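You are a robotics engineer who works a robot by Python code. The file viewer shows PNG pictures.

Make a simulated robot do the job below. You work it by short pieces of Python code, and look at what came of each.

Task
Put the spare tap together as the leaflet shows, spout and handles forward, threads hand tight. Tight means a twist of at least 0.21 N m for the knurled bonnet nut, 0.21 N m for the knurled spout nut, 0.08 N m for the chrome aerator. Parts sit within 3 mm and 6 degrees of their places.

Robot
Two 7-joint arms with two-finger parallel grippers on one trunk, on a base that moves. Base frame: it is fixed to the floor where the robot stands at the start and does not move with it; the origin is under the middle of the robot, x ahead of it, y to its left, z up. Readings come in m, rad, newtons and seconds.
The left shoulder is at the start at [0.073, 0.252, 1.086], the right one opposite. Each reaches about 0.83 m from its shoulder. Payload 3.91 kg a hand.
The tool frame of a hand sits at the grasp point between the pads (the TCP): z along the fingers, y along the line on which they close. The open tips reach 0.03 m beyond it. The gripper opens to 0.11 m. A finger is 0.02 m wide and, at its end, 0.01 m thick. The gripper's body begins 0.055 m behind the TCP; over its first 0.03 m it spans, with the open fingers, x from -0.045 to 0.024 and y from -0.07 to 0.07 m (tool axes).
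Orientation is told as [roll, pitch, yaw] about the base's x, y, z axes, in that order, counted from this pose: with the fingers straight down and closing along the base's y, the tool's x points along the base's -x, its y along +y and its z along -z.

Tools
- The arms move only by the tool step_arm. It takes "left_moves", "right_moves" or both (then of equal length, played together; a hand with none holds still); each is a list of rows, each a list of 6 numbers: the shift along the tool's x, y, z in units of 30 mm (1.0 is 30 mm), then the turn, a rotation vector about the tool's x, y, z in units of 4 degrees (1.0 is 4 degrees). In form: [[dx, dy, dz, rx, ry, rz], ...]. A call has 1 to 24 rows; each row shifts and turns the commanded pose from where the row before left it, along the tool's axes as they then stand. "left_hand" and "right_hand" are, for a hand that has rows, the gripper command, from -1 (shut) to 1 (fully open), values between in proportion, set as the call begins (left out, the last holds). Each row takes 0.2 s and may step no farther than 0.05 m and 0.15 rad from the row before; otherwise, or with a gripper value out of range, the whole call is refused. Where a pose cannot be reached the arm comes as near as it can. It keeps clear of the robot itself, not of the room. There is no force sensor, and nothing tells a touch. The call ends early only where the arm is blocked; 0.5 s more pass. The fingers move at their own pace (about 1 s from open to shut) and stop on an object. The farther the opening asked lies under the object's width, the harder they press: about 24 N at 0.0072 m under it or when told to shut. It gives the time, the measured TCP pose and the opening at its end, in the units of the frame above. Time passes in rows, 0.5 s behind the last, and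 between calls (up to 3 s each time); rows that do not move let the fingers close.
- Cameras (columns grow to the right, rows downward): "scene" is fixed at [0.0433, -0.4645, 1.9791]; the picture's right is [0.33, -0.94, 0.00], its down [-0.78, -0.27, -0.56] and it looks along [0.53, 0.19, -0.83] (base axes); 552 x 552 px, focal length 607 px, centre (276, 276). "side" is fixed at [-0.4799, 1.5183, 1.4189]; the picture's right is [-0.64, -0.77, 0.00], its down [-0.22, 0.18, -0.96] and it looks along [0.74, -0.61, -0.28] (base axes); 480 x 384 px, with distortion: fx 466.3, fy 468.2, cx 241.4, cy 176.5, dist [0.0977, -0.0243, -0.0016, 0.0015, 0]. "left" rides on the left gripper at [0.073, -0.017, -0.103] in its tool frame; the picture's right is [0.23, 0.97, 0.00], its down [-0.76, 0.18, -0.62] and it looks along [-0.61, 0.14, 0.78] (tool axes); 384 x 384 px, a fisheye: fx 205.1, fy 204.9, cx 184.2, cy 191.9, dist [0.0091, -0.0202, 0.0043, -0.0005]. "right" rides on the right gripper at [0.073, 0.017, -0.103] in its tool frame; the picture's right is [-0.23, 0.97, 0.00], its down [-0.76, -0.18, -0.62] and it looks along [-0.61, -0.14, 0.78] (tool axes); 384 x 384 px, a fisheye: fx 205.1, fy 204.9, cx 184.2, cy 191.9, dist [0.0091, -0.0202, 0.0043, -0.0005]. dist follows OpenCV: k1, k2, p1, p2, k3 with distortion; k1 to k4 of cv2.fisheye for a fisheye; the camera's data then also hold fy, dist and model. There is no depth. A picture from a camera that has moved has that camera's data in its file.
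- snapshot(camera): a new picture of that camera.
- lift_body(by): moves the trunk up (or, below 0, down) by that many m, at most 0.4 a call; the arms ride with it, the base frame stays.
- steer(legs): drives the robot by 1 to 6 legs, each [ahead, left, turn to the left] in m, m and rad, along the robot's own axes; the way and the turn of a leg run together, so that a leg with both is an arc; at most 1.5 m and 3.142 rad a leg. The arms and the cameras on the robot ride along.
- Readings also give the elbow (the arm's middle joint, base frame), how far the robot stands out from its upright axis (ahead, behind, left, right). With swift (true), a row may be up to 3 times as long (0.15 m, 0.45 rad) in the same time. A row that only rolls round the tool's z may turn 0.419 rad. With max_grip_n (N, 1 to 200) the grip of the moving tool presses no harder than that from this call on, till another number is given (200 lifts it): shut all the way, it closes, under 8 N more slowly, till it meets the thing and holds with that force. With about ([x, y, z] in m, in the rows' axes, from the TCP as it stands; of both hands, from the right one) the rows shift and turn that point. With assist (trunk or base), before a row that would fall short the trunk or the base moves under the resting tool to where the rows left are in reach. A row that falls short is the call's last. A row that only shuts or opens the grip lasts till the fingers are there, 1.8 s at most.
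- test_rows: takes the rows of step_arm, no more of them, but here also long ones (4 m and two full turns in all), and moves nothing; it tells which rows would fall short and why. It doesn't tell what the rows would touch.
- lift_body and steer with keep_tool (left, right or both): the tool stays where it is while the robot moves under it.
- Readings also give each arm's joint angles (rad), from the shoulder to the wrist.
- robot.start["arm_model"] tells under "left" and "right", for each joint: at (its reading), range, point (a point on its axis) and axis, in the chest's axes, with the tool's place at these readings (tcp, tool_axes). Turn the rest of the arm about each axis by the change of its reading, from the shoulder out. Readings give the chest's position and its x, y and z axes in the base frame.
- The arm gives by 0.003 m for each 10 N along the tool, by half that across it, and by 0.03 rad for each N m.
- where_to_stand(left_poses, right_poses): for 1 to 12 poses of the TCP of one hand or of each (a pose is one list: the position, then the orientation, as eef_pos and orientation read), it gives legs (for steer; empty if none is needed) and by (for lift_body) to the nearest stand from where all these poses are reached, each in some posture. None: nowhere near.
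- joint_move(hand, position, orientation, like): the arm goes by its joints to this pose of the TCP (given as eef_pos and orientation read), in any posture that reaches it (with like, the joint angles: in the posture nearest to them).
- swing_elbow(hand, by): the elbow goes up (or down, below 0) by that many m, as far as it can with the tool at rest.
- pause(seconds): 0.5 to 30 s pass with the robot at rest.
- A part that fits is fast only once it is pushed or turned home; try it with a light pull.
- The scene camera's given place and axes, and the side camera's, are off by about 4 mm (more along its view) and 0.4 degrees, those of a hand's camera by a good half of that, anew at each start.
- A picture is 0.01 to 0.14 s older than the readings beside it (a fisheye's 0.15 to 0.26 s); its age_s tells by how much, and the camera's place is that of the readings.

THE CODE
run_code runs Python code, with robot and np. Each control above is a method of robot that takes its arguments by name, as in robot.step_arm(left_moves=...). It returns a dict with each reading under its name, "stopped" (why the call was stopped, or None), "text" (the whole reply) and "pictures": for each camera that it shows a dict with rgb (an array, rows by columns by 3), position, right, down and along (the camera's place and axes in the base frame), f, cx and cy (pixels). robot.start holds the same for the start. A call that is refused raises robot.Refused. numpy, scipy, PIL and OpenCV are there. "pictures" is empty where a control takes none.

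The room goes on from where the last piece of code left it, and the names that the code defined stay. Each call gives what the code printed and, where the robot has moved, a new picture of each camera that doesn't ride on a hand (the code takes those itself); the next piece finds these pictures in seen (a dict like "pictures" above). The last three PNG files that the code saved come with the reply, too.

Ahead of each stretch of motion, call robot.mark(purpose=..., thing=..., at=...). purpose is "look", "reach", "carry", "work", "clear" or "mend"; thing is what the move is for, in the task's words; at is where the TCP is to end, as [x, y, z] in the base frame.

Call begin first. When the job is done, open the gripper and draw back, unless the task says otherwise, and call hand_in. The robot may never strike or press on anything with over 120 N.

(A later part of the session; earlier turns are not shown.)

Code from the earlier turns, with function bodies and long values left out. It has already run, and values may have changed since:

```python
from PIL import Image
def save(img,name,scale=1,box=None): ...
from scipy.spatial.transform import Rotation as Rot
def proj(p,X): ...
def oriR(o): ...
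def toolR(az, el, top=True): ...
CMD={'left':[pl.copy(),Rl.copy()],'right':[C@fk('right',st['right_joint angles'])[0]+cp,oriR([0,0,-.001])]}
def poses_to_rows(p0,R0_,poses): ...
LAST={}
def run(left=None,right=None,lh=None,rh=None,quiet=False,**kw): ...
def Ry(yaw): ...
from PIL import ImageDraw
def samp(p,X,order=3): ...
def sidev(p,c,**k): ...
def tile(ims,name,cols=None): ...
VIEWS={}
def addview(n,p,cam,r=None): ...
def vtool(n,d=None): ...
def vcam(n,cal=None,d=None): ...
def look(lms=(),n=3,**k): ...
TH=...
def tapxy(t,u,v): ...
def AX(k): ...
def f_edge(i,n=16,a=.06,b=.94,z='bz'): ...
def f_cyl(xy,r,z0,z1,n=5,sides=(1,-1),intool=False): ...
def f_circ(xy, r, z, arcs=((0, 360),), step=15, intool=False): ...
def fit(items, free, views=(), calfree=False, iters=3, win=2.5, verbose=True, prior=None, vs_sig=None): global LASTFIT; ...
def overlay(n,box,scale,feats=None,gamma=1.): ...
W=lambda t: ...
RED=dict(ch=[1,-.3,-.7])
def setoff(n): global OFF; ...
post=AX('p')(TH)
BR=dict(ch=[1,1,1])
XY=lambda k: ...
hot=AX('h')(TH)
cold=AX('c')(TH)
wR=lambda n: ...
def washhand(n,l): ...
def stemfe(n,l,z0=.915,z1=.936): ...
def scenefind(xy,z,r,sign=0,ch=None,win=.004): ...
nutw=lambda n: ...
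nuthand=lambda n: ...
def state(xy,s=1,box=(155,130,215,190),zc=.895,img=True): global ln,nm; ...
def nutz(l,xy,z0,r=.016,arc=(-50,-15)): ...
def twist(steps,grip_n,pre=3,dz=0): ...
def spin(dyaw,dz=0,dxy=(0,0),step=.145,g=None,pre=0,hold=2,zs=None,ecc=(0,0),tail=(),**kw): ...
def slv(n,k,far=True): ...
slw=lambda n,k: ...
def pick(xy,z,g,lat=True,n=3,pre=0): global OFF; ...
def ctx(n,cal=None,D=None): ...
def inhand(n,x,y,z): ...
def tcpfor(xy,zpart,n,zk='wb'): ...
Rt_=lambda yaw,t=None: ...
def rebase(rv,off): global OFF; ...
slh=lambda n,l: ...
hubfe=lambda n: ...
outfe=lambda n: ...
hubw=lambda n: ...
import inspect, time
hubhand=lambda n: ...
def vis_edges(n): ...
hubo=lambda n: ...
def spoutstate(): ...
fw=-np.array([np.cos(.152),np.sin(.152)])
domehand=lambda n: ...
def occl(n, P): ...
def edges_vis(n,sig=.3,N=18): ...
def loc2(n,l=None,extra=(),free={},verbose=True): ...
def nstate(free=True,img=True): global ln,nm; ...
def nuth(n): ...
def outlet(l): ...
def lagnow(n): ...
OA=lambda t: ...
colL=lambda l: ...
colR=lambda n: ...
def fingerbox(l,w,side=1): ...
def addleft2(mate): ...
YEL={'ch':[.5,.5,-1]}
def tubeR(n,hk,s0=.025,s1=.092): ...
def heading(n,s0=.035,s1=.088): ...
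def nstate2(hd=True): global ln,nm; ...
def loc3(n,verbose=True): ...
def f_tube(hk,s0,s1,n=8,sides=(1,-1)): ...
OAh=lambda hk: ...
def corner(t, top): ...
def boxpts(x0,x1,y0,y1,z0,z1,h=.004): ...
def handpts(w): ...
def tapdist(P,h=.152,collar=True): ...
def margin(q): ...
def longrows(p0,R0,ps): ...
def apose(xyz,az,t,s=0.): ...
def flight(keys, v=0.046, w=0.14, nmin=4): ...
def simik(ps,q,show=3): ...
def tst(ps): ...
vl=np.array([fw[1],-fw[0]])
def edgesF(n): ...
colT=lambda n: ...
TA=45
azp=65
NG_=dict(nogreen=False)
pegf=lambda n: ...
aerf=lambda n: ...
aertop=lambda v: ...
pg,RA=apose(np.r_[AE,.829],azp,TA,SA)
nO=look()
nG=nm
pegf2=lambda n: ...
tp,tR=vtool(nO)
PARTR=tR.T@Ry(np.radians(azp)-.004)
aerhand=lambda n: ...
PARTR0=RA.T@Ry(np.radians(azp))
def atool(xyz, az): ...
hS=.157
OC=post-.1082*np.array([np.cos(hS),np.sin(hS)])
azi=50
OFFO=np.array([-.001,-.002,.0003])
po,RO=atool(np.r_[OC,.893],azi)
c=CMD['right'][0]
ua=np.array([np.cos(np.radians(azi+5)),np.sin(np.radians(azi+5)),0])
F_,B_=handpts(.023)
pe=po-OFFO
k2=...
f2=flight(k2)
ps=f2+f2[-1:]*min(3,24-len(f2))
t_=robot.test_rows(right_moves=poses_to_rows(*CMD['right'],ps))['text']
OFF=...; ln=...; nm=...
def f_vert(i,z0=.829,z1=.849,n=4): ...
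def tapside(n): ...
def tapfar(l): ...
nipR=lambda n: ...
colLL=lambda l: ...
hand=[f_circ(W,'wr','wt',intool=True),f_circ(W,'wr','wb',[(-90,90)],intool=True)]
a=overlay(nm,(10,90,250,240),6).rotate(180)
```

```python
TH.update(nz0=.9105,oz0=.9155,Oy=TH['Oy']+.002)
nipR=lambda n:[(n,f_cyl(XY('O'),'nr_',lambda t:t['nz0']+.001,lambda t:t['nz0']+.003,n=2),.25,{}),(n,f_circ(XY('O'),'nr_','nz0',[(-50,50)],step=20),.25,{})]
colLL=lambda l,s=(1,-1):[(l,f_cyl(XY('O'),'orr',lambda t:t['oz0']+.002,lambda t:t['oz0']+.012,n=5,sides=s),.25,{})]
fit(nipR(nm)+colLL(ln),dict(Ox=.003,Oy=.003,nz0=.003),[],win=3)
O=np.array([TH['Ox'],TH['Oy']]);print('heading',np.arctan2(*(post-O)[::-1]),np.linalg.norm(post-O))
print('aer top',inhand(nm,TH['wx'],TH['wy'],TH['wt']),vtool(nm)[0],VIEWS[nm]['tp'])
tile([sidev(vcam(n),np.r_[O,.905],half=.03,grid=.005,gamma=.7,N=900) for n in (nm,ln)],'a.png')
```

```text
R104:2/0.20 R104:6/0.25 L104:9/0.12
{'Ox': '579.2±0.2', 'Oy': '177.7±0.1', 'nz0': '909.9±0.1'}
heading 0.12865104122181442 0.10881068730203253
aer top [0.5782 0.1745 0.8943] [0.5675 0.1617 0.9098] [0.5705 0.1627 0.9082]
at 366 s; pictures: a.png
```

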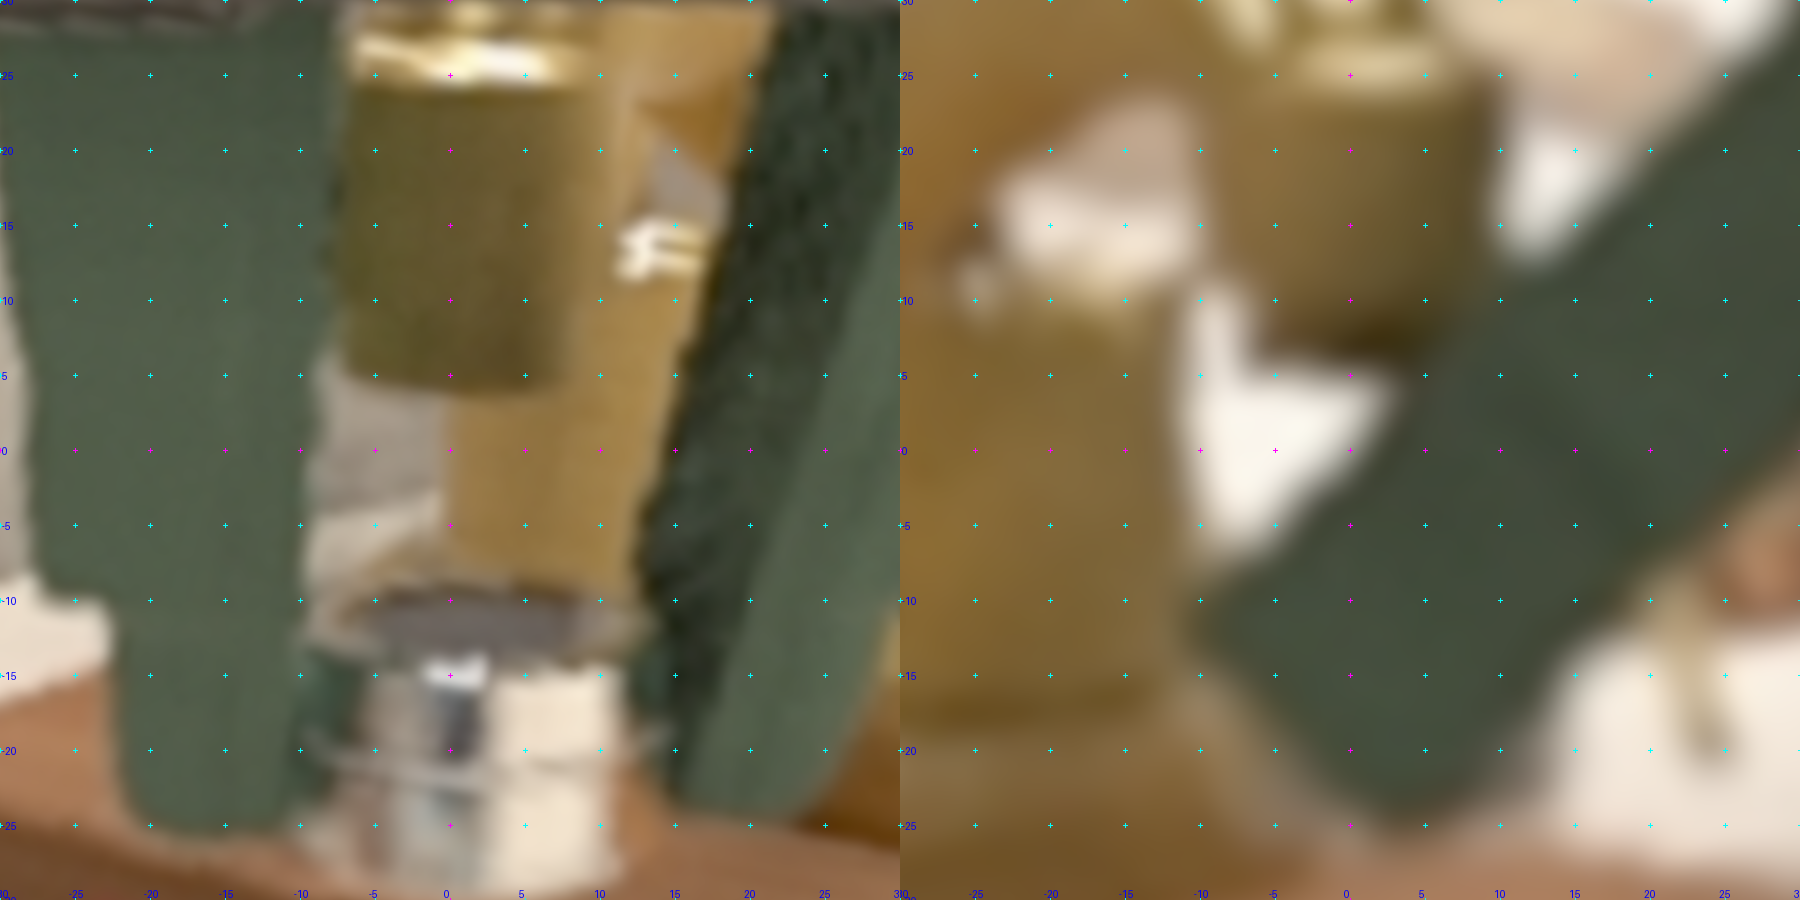

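```python
for l in ('L99','L100',ln):
    VIEWS[l]['loose']=[.001]*3+[.003]*3;VIEWS[l]['tp'],VIEWS[l]['tR']=VIEWS[ln]['tp'],VIEWS[ln]['tR'];VIEWS[l]['d']=VIEWS[ln]['d'].copy()
tile([sidev(vcam(l),np.r_[O,.915],half=.02,grid=.005,gamma=.7) for l in ('L99','L100',ln)],'a.png')
c=vcam(ln);d=np.r_[O,0]-c['position'];d[2]=0;d/=np.linalg.norm(d);eL=np.array([d[1],-d[0],0])
import matplotlib;matplotlib.use('Agg');import matplotlib.pyplot as plt
fig,ax=plt.subplots(2,3,figsize=(18,10));xs=np.linspace(-.02,.02,161)
for a,z in zip(ax.flat,(.9215,.9125,.8895,.8865,.884,.882)):
    I=samp(c,np.r_[O,z]+xs[:,None]*eL)
    for k,col in enumerate('rgb'): a.plot(xs*1000,I[:,k],col)
    a.set_title(str(z));a.grid();a.set_xticks(range(-20,21,2))
plt.tight_layout();plt.savefig('b.png',dpi=80);plt.close();print(eL)
```

```text
Traceback (most recent call last):
  File "code152", line 5, in <module>
    import matplotlib;matplotlib.use('Agg');import matplotlib.pyplot as plt
    ^^^^^^^^^^^^^^^^^
ModuleNotFoundError: No module named 'matplotlib'
at 366 s; pictures: a.png
```

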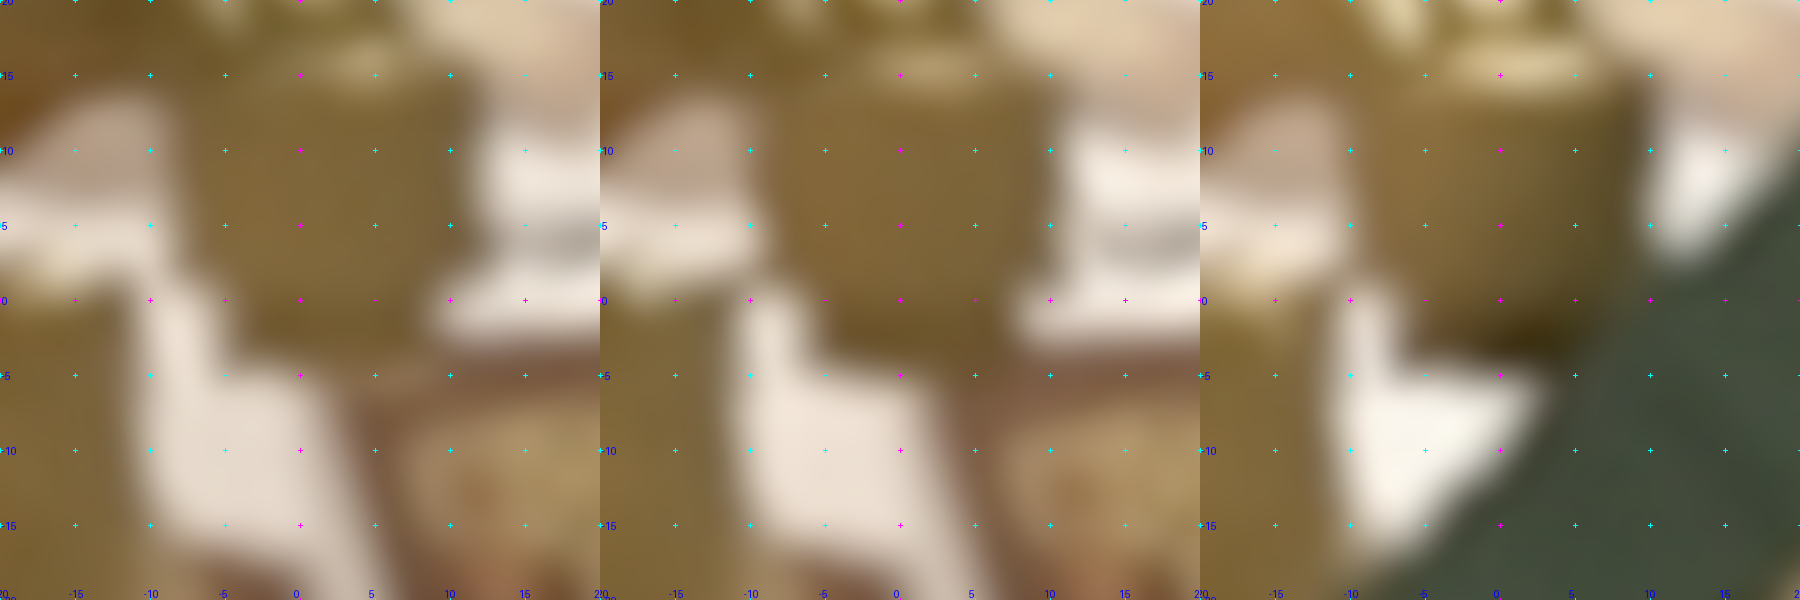

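```python
def latdir(n,O):
    c=vcam(n);d=np.r_[O,0]-c['position'];d[2]=0;d/=np.linalg.norm(d);return np.array([d[1],-d[0],0])
def profplot(n,O,zs,half=.02):
    c=vcam(n);e=latdir(n,O);xs=np.linspace(-half,half,161);ims=[]
    for z in zs:
        I=samp(c,np.r_[O,z]+xs[:,None]*e);im=Image.new('RGB',(600,280),'white');d=ImageDraw.Draw(im)
        for g in range(-20,21,2): x=300+g/1000/half*300;d.line([x,0,x,265],fill=(200,200,200) if g%10 else (120,120,120));d.text((x-6,268),str(g),fill='black')
        for k,col in enumerate(('red','green','blue')): d.line([(300+x/half*300,260-v) for x,v in zip(xs,I[:,k])],fill=col,width=2)
        d.text((4,4),f'{n} z={z}',fill='black');ims.append(im)
    return ims
tile(profplot(ln,O,(.9215,.9125,.8895,.8875,.8855,.8835))+profplot(nm,O,(.9215,.9115,.8935,.8905,.886,.880)),'a.png',3)
print(latdir(ln,O),latdir(nm,O))
```

```text
[-0.564  -0.8258  0.    ] [ 0.6844 -0.7291  0.    ]
at 366 s; pictures: a.png
```

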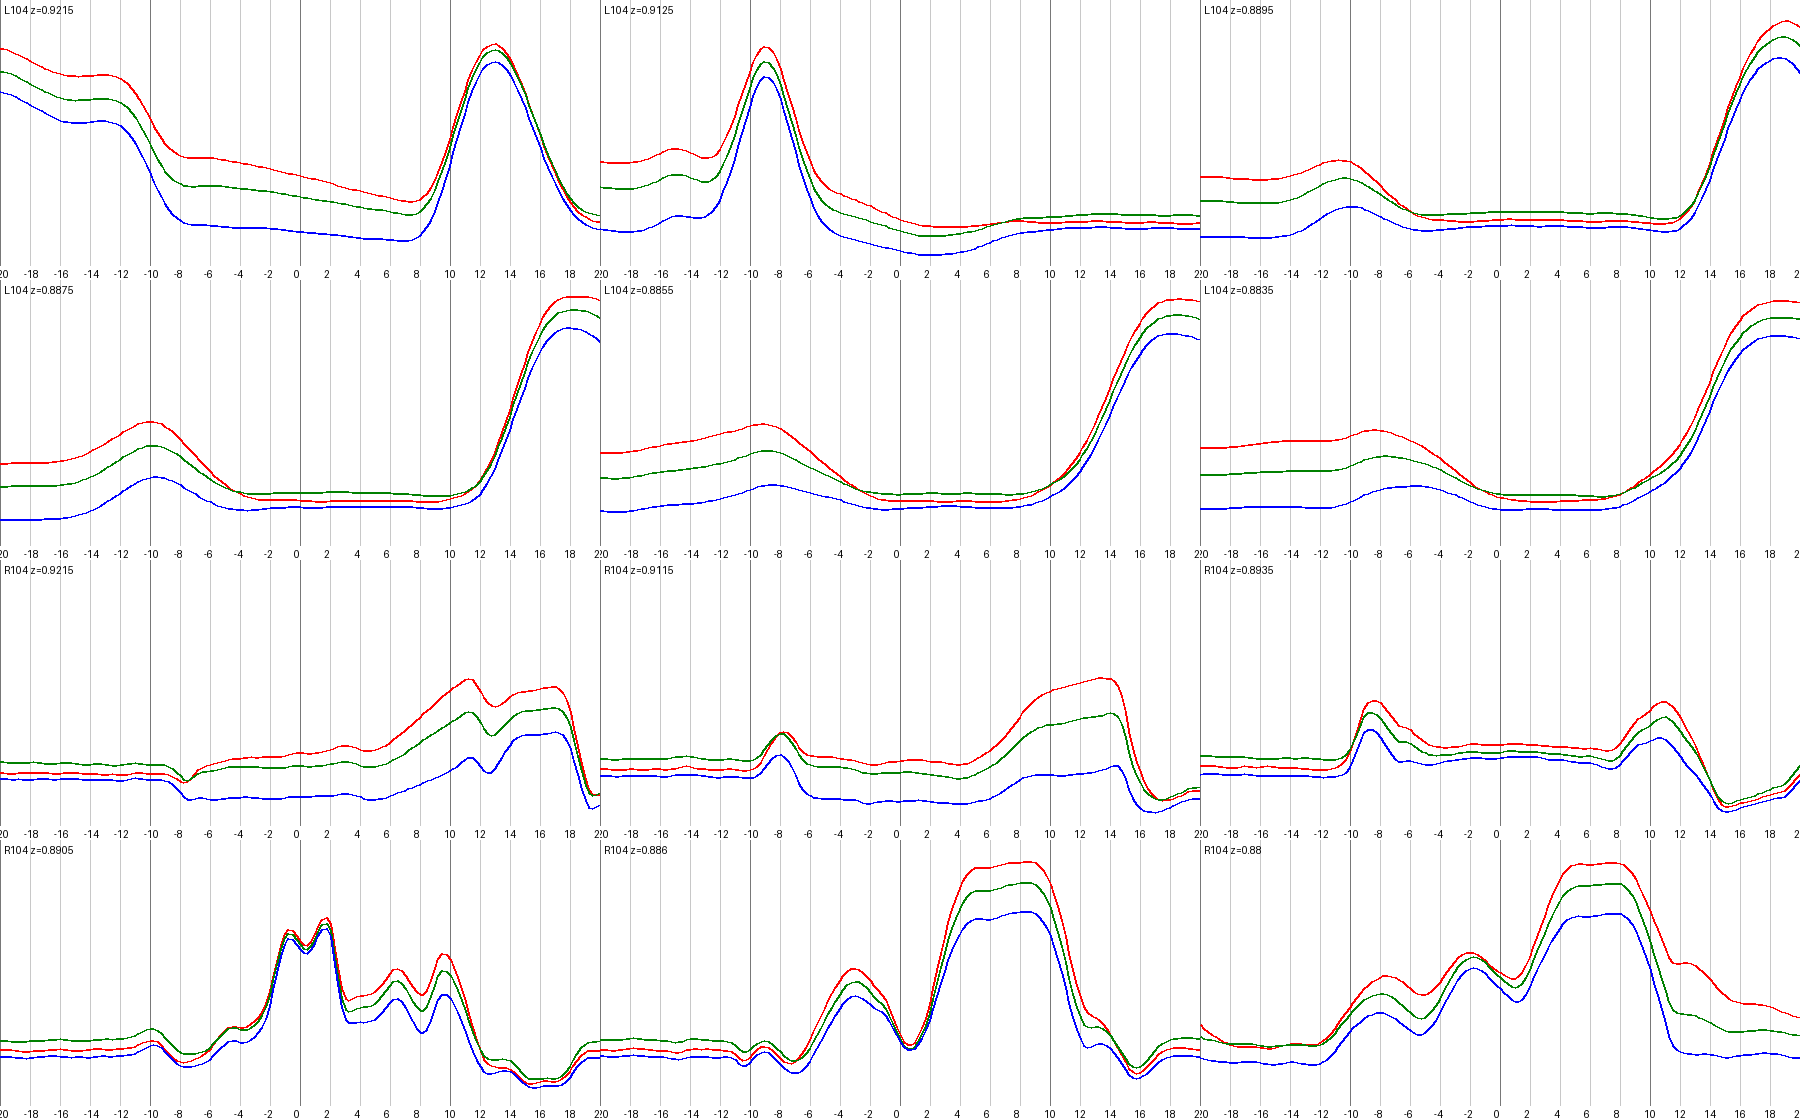

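```python
def rect(n,c0,half=.025,N=600):
    c=vcam(n);e=latdir(n,c0[:2]);t=((np.arange(N)+.5)/N*2-1)*half
    return samp(c,np.array(c0)+t[None,:,None]*e-t[:,None,None]*np.array([0,0,1.]))
c0=np.r_[O,.893]
tile([sidev(vcam(l),c0,half=.025,grid=.005,gamma=.7) for l in ('L100',ln)],'a.png')
a=profplot('L100',O,(.8895,.8865,.8835));b=profplot(ln,O,(.8895,.8865,.8835));tile(a+b,'b.png',3)
```

```text
at 366 s; pictures: a.png, b.png
```

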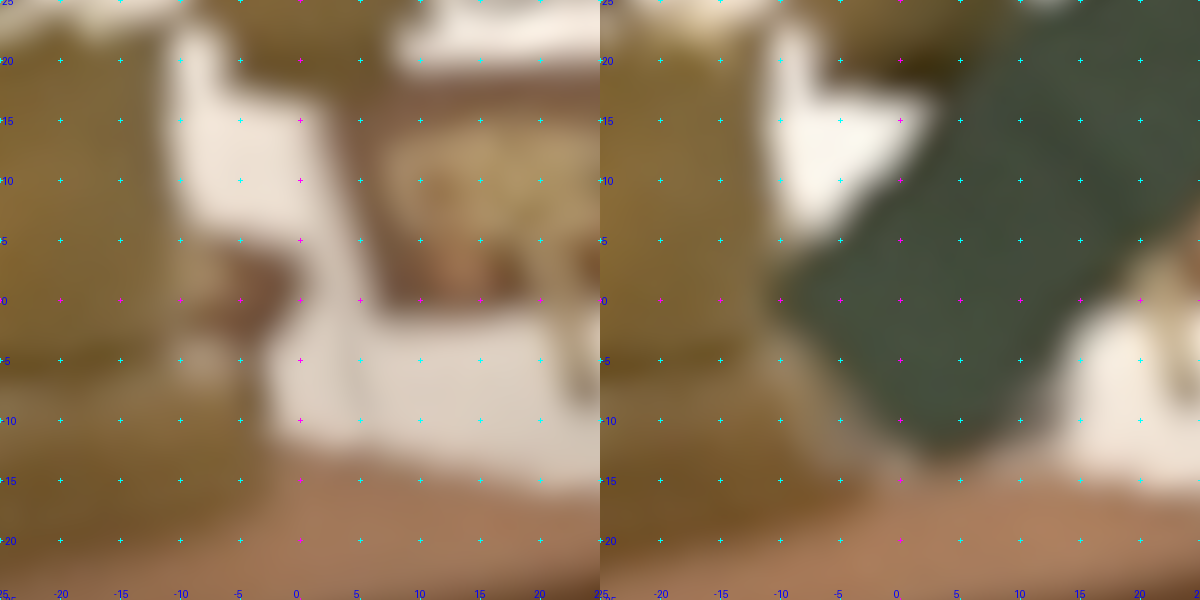

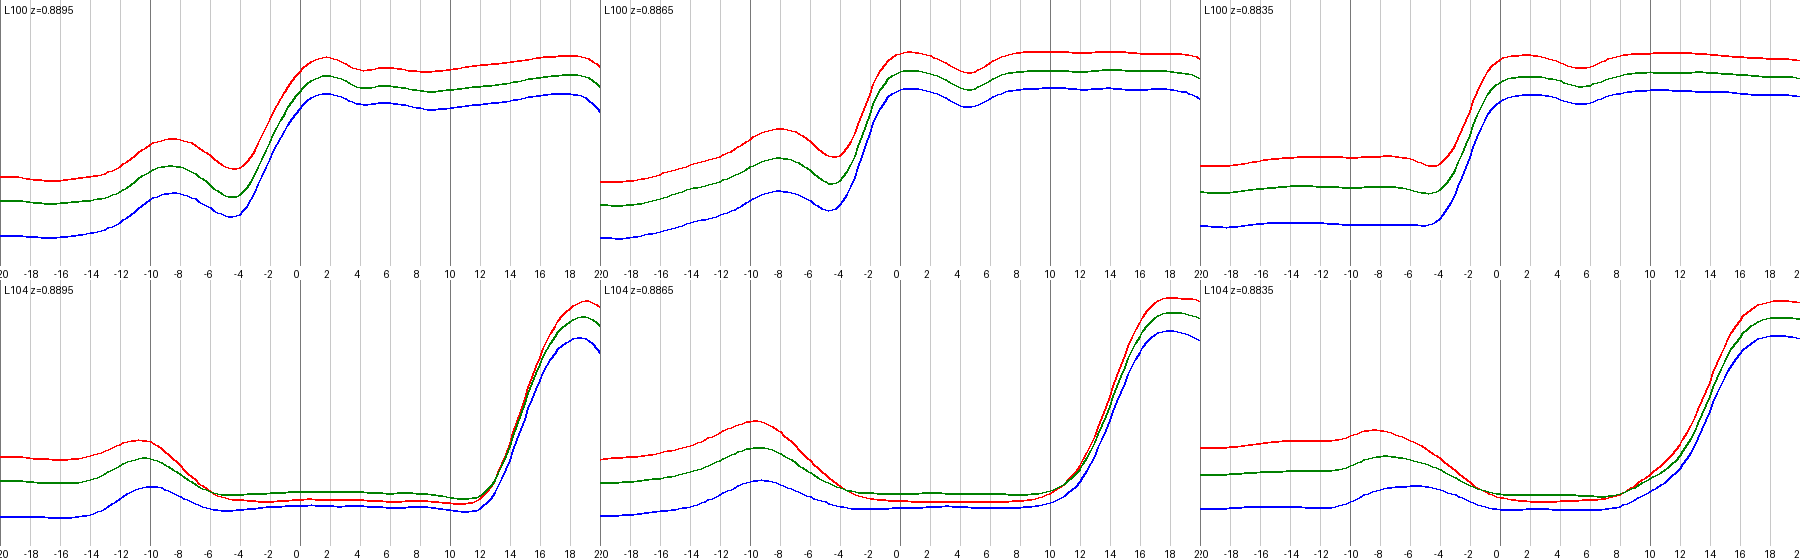

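```python
p0,R0=CMD['right'];dl=np.array([.001,.0027,0])
run(right=[(p0+dl+[0,0,h],R0) for h in (.002,.007,.012,.0137,.0137,.0137)])
def aerviews():
    global nm,ln
    nm=look();ln=addleft2(nm);VIEWS[ln]['mate']=nm
    VIEWS[nm]['loose']=[.002]*3+[.002]*3;VIEWS[ln]['tp'],VIEWS[ln]['tR']=VIEWS['L104']['tp'],VIEWS['L104']['tR'];VIEWS[ln]['d']=VIEWS['L104']['d'].copy()
aerviews();VIEWS[nm]['d']=VIEWS['R104']['d'].copy()*[1,1,0,1,1,1]
fit(tapside(nm),{},[nm],win=3)
print('aer top',inhand(nm,TH['wx'],TH['wy'],TH['wt']),'O',O);setoff(nm);print(OFF)
tile([sidev(vcam(n),np.r_[O,.91],half=.025,grid=.005,gamma=.7,N=800) for n in (nm,ln)],'a.png')
tile(profplot(ln,O,(.9235,.900,.8975))+profplot(nm,O,(.9235,.9115,.9072)),'b.png',3)
```

```text
right t 367.1 pos [0.5712, 0.1665, 0.9228] err mm [-0.4 -0.2  0.9] rot mrad [ 343. -732.  824.] w 0.0229 q [ 2.05  0.49 -1.61  2.29  0.7  -1.46  1.48] elb [0.6672, -0.1844, 1.0645]
 R105:3/0.11 R105:3/0.30 R105:0/0.00 R105:0/0.00 R105:0/0.00 R105:0/0.00 R105:0/0.00 R105:0/0.00
{}
R105 [ 0.2  0.   0.3 -0.3 -0.1  0.1]
aer top [0.5592 0.2005 0.9358] O [0.5792 0.1777]
[-0.021   0.0148  0.0229]
at 367 s; pictures: scene, side, a.png, b.png
```

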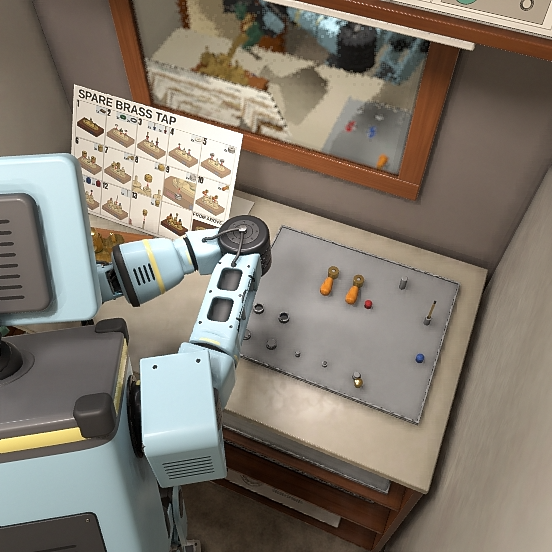

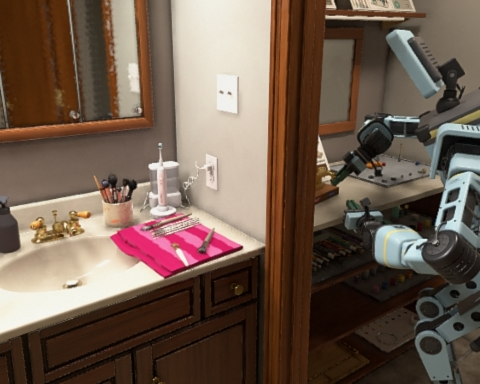

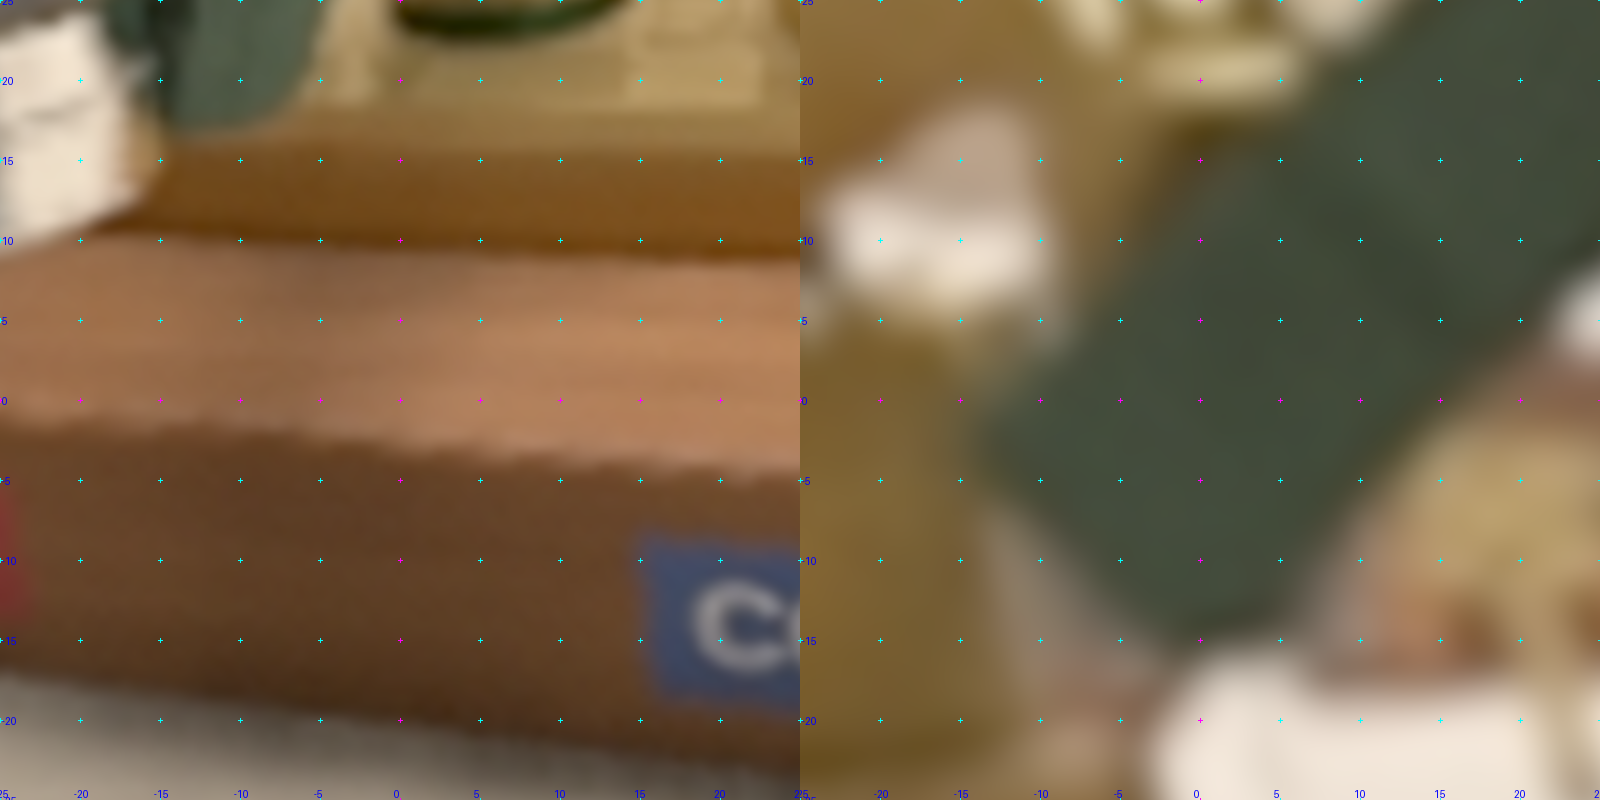

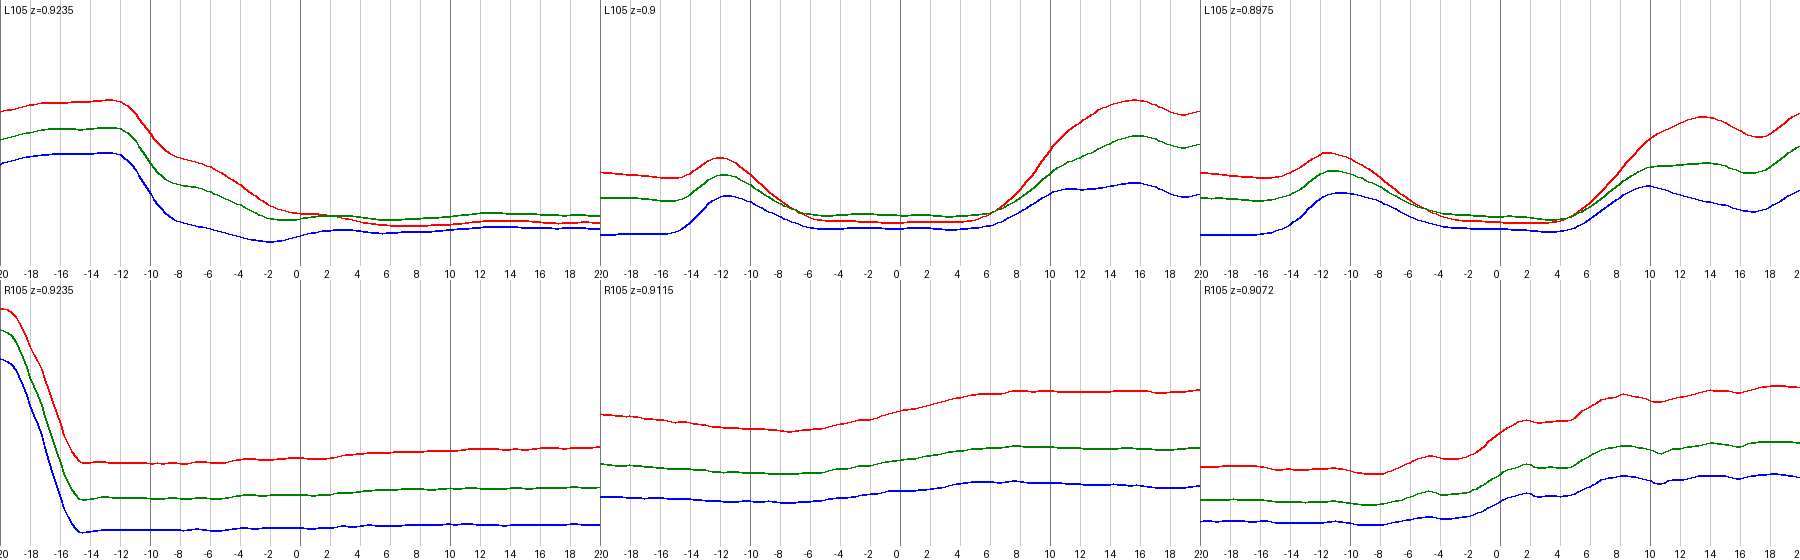

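```python
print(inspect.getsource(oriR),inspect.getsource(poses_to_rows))
R0=np.diag([-1.,1,-1])
print(np.round(Rot.from_matrix(oriR(LAST['right_orientation'])@CMD['right'][1].T).as_rotvec()*1000))
addview(nm,VIEWS[nm]['p'],'right',VIEWS[nm]['p']['r']);VIEWS[nm]['loose']=[.002]*3+[.002]*3;VIEWS[nm]['d']=VIEWS['R104']['d'].copy()*[1,1,0,1,1,1]
fit(tapside(nm),{},[nm],win=3)
print('aer top',inhand(nm,TH['wx'],TH['wy'],TH['wt']),'O',O);setoff(nm);print(OFF)
tile([sidev(vcam(n),np.r_[O,.91],half=.025,grid=.005,gamma=.7,N=800) for n in (nm,ln)],'a.png')
tile(profplot(nm,O,(.9235,.9115,.9072)),'b.png',3)
```

```text
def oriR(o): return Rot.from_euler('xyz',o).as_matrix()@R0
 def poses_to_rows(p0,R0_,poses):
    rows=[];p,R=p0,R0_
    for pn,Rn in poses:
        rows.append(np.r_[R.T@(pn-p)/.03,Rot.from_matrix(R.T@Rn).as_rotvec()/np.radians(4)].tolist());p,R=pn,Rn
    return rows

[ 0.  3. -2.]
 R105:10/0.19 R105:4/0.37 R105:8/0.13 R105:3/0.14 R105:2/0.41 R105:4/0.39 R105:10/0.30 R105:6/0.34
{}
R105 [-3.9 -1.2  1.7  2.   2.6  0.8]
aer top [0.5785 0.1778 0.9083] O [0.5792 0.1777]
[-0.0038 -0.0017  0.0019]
at 367 s; pictures: a.png, b.png
```

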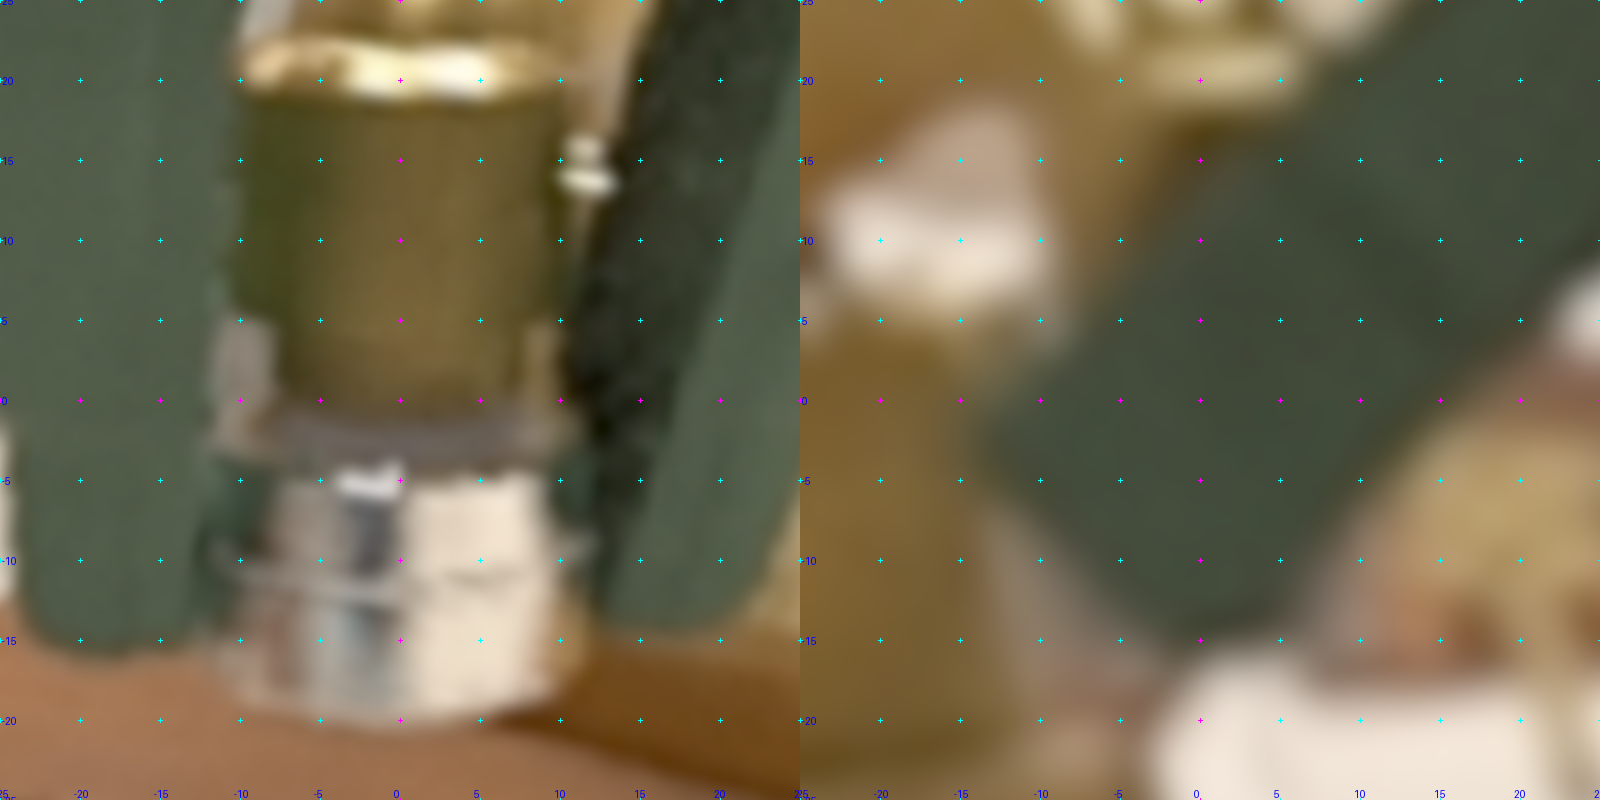

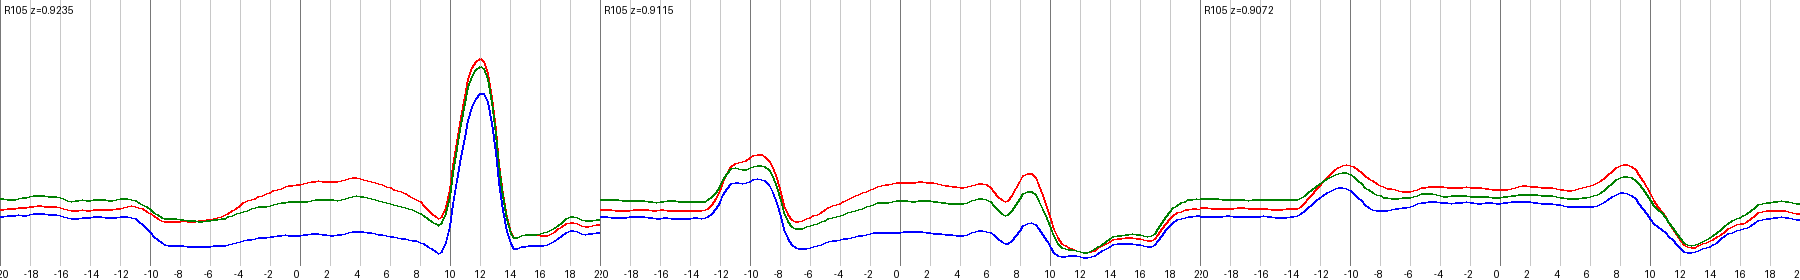

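```python
p0,Rc=CMD['right'];dl=np.array([.0002,-.0007,0])
run(right=[(p0+dl+[0,0,h],Rc) for h in (.0006,.002,.0038,.0038,.0038)])
dprev=VIEWS[nm]['d'].copy();aerviews();VIEWS[nm]['d']=dprev
fit(tapside(nm),{},[nm],win=3)
fit(aerhand(nm),{},[],verbose=False) if False else None
print('aer top',inhand(nm,TH['wx'],TH['wy'],TH['wt']),'O',O);setoff(nm);print(OFF)
tile([sidev(vcam(n),np.r_[O,.91],half=.025,grid=.005,gamma=.7,N=800) for n in (nm,ln)],'a.png')
tile([overlay(n,(150,130,220,200),10,[]).rotate(180) for n in ('R105',nm)],'b.png')
```

```text
right t 368.2 pos [0.5709, 0.1647, 0.9253] err mm [-0.9 -1.3 -0.4] rot mrad [-2.  0. -1.] w 0.0229 q [ 2.05  0.49 -1.6   2.29  0.71 -1.46  1.48] elb [0.6681, -0.1868, 1.0657]
 R106:10/0.08 R106:4/0.20 R106:8/0.16 R106:3/0.18 R106:2/0.80 R106:4/0.20 R106:10/0.54 R106:6/0.10
{}
R106 [-2.9 -0.4  2.   1.6  2.7  0.8]
aer top [0.579  0.1769 0.9114] O [0.5792 0.1777]
[-0.0035 -0.0018  0.0011]
at 368 s; pictures: scene, side, a.png, b.png
```

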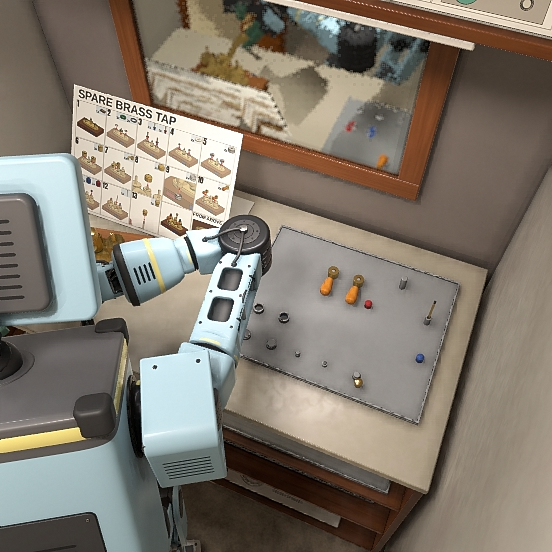

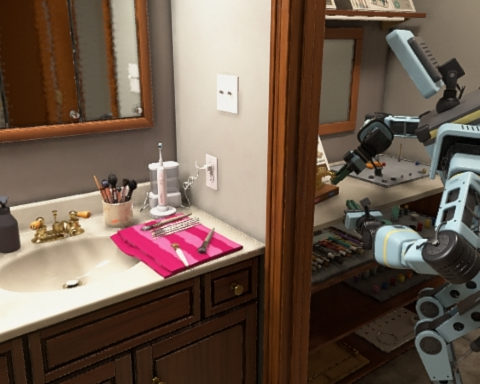

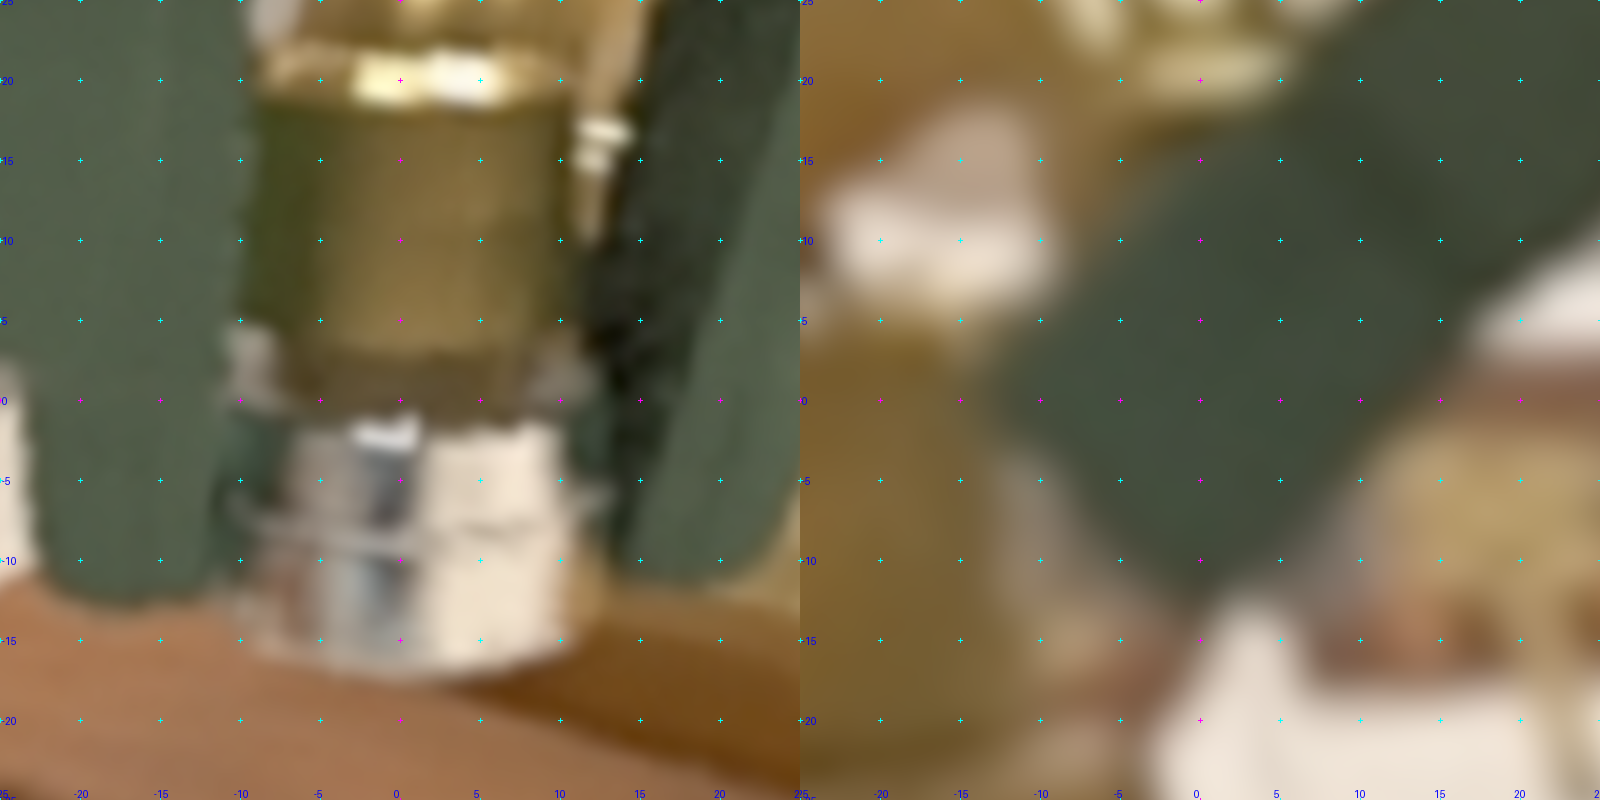

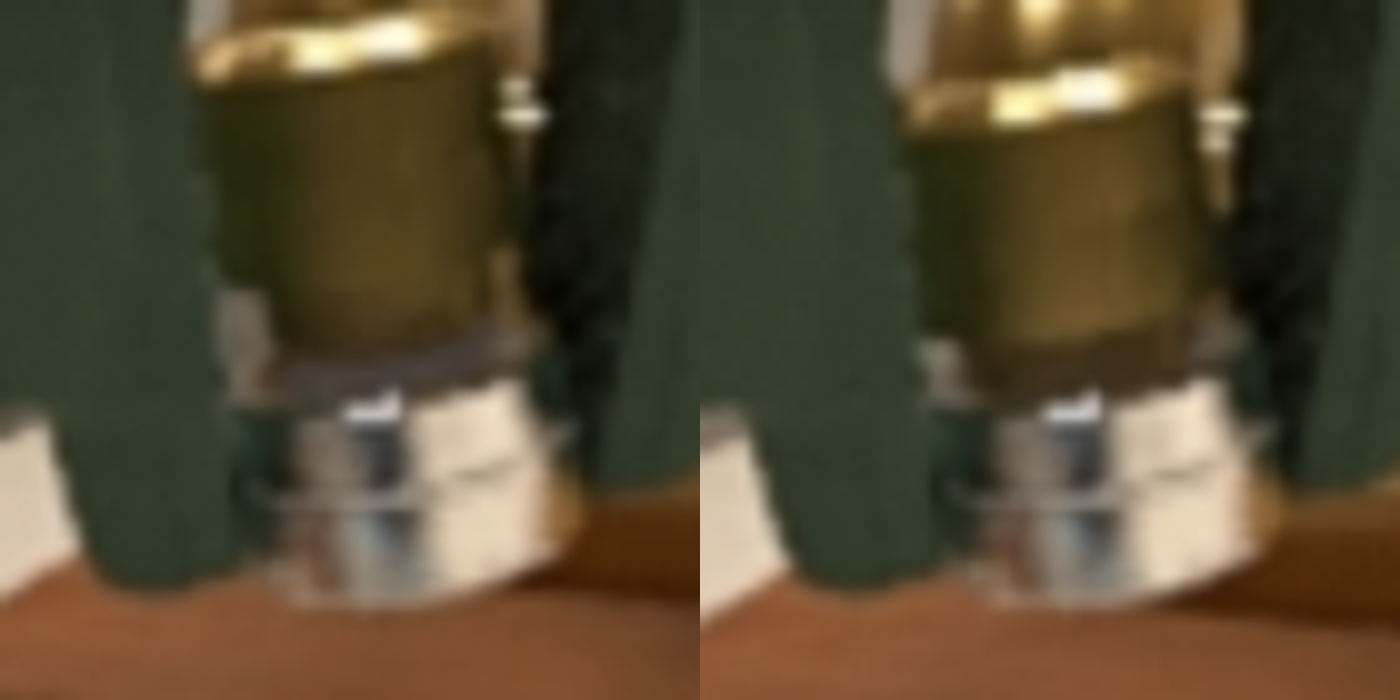

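```python
def hidden(n,P,skip=None,w=None):
    c=vcam(n);o=c['position'];tp,tR=vtool(n);w=VIEWS[n]['p']['rd']['right_width'] if w is None else w
    Ld=np.linalg.norm(P-o);t=np.linspace(.05,1-.004/Ld,140)[:,None];X=o+(np.array(P)-o)*t;L=(X-tp)@tR
    if ((np.abs(L[:,0])<.0125)&(np.abs(L[:,1])>w/2-.002)&(np.abs(L[:,1])<w/2+.0175)&(L[:,2]<.032)).any(): return True
    for k,(xy,r,z0,z1) in dict(h=(hot,.0225,.86,.913),c=(cold,.0225,.86,.913),p=(post,.017,.86,.94),o=(O,.014,.893,.95)).items():
        if k!=skip and ((np.linalg.norm(X[:,:2]-xy,axis=1)<r)&(X[:,2]>z0)&(X[:,2]<z1)).any(): return True
    u=(X[:,:2]-post)@fw;v=(X[:,:2]-post)@vl
    if ((u>0)&(u<.11)&(np.abs(v)<.012)&(np.abs(X[:,2]-np.minimum(.888+.6*u,.938))<.014)).any(): return True
    if skip is None and ((np.abs(u)<.034)&(np.abs(v)<.082)&(X[:,2]<.873)).any(): return True
    return False
def masked(n,f,sig,opt,skip=None):
    c,tool=ctx(n);P,T=f(TH,c['position'],tool);uv=proj(c,P)
    k=np.array([not hidden(n,p,skip) for p in P])&(uv>6).all(1)&(uv<378).all(1)
    return [(n,(lambda f,k:lambda t,c,tl:tuple(a[k] for a in f(t,c,tl)))(f,k),sig,opt)] if k.sum()>1 else []
def tapany(n):
    o=vcam(n)['position'];u=(o[:2]-post)@fw;v=(o[:2]-post)@vl;faces=[u>.07,v>.11,u<-.07,v<-.11];its=[]
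    for i in range(4): its+=masked(n,f_edge(i,n=16,a=.03,b=.97),.35 if faces[i] else .3,BR if faces[i] else RED)
    for i in range(4):
        if faces[i]!=faces[i-1]: its+=masked(n,f_vert(i),.45,RED)
    for k in 'hc': its+=masked(n,f_cyl(AX(k),'ur',.882,.906,n=5),.35,YEL,k)+masked(n,f_cyl(AX(k),'sr2',.917,.934,n=3),.4,YEL,k)
    return its
def pivot(): return CMD['right'][0]+CMD['right'][1]@PARTR0@[TH['wx'],TH['wy'],TH['wt']]
AZ=[float(azi)];CALIB=[]
def aermeasure(img=True,nip=True):
    global O
    dprev=VIEWS[nm]['d'].copy() if nm in VIEWS else np.zeros(6);aerviews();VIEWS[nm]['d']=dprev
    VIEWS[nm]['loose']=[.003]*3+[.0025]*3
    fit(tapany(nm),{},[nm],win=4,verbose=False);fit(tapany(nm),{},[nm],win=2.5,verbose=False)
    at=inhand(nm,TH['wx'],TH['wy'],TH['wt']);rd=(np.array(LAST['right_eef_pos'])+VIEWS[nm]['tp'])/2;tp=vtool(nm)[0]
    print(nm,'az',round(AZ[0]),'aer top',at,'R',round(np.linalg.norm(at[:2]-post),4),'head',round(np.arctan2(*(post-at[:2])[::-1]),3),'| vis-read',np.round((tp-rd)*1000,1),'read-cmd',np.round((rd-CMD['right'][0])*1000,1),'rot',np.round(Rot.from_matrix(vtool(nm)[1]@CMD['right'][1].T).as_rotvec()*1000,1))
    CALIB.append((AZ[0],tp-rd,rd-CMD['right'][0],pivot(),at))
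    if img:
        overlay(nm,(0,70,384,240),4).rotate(180).save('a.png');tile([sidev(vcam(n),np.r_[O,.91],half=.025,grid=.005,gamma=.7,N=600) for n in (nm,ln)],'b.png')
    return at
def swing(az1,dP=(0,0,0),step=8.,pre=0,hold=0,g=None,ease=True,**kw):
    P0=pivot();a0=AZ[0];n=max(1,int(np.ceil(abs(az1-a0)/step+(1 if ease else 0))))
    vel=np.ones(n)
    if ease and n>2: vel[[0,-1]]=.5
    s=np.cumsum(vel)/vel.sum();ps=[tuple(CMD['right'])]*pre+[atool(P0+np.array(dP)*k,a0+(az1-a0)*k) for k in s];ps+=ps[-1:]*hold
    t=robot.test_rows(right_moves=poses_to_rows(*CMD['right'],ps))['text']
    if 'every row is in reach' not in t: print(t);raise Exception('reach')
    r=run(right=ps,rh=g,**kw);AZ[0]=az1;return r
aermeasure(False)
robot.mark(purpose='work',thing='aerator',at=[float(v) for v in atool(np.r_[O,.914],70)[0]])
swing(25,dP=(0,0,.0005),hold=2);aermeasure()
```

```text
Traceback (most recent call last):
  File "code158", line 28, in aermeasure
    fit(tapany(nm),{},[nm],win=4,verbose=False);fit(tapany(nm),{},[nm],win=2.5,verbose=False)
        ~~~~~~^^^^
  File "code158", line 17, in tapany
    for i in range(4): its+=masked(n,f_edge(i,n=16,a=.03,b=.97),.35 if faces[i] else .3,BR if faces[i] else RED)
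                            ~~~~~~^^^^^^^^^^^^^^^^^^^^^^^^^^^^^^^^^^^^^^^^^^^^^^^^^^^^^^^^^^^^^^^^^^^^^^^^^^^^^^
  File "code158", line 13, in masked
    k=np.array([not hidden(n,p,skip) for p in P])&(uv>6).all(1)&(uv<378).all(1)
                    ~~~~~~^^^^^^^^^^
  File "code158", line 2, in hidden
    c=vcam(n);o=c['position'];tp,tR=vtool(n);w=VIEWS[n]['p']['rd']['right_width'] if w is None else w
                                               ~~~~~~~~~~~~~~~~~~~^^^^^^^^^^^^^^^
KeyError: 'right_width'
at 368 s; pictures: none, as the robot has not moved
```

```python
def hidden(n,P,skip=None,w=None):
    c=vcam(n);o=c['position'];tp,tR=vtool(n);w=VIEWS[n]['p']['r'].get('right_width',.03) if w is None else w
    Ld=np.linalg.norm(P-o);t=np.linspace(.05,1-.004/Ld,140)[:,None];X=o+(np.array(P)-o)*t;L=(X-tp)@tR
    if ((np.abs(L[:,0])<.0125)&(np.abs(L[:,1])>w/2-.002)&(np.abs(L[:,1])<w/2+.0175)&(L[:,2]<.032)).any(): return True
    for k,(xy,r,z0,z1) in dict(h=(hot,.0225,.86,.913),c=(cold,.0225,.86,.913),p=(post,.017,.86,.94),o=(O,.014,.893,.95)).items():
        if k!=skip and ((np.linalg.norm(X[:,:2]-xy,axis=1)<r)&(X[:,2]>z0)&(X[:,2]<z1)).any(): return True
    u=(X[:,:2]-post)@fw;v=(X[:,:2]-post)@vl
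    if ((u>0)&(u<.11)&(np.abs(v)<.012)&(np.abs(X[:,2]-np.minimum(.888+.6*u,.938))<.014)).any(): return True
    if skip is None and ((np.abs(u)<.034)&(np.abs(v)<.082)&(X[:,2]<.873)).any(): return True
    return False
VIEWS[nm]['d']=VIEWS['R106']['d'].copy()
aermeasure(False)
robot.mark(purpose='work',thing='aerator',at=[float(v) for v in atool(np.r_[O,.914],70)[0]])
swing(25,dP=(0,0,.0005),hold=2);aermeasure()
```

```text
R108 az 50 aer top [0.5788 0.177  0.9115] R 0.1093 head 0.134 | vis-read [-3.  -0.4  1.9] read-cmd [-0.7 -1.3 -0.6] rot [ 0.6  3.4 -1.2]
right t 369.8 pos [0.5671, 0.1713, 0.9261] err mm [-0.3 -0.4 -0.1] rot mrad [-2. -1. -1.] w 0.0229 q [ 2.05  0.27 -1.61  2.17  0.76 -1.84  1.87] elb [0.6524, -0.1144, 1.069]
R109 az 25 aer top [0.5803 0.1781 0.911 ] R 0.1077 head 0.126 | vis-read [-2.1 -0.1  0.7] read-cmd [-0.2 -0.5 -0.4] rot [-4.2 -0.2 -0.7]
at 370 s; pictures: scene, side, a.png, b.png
```

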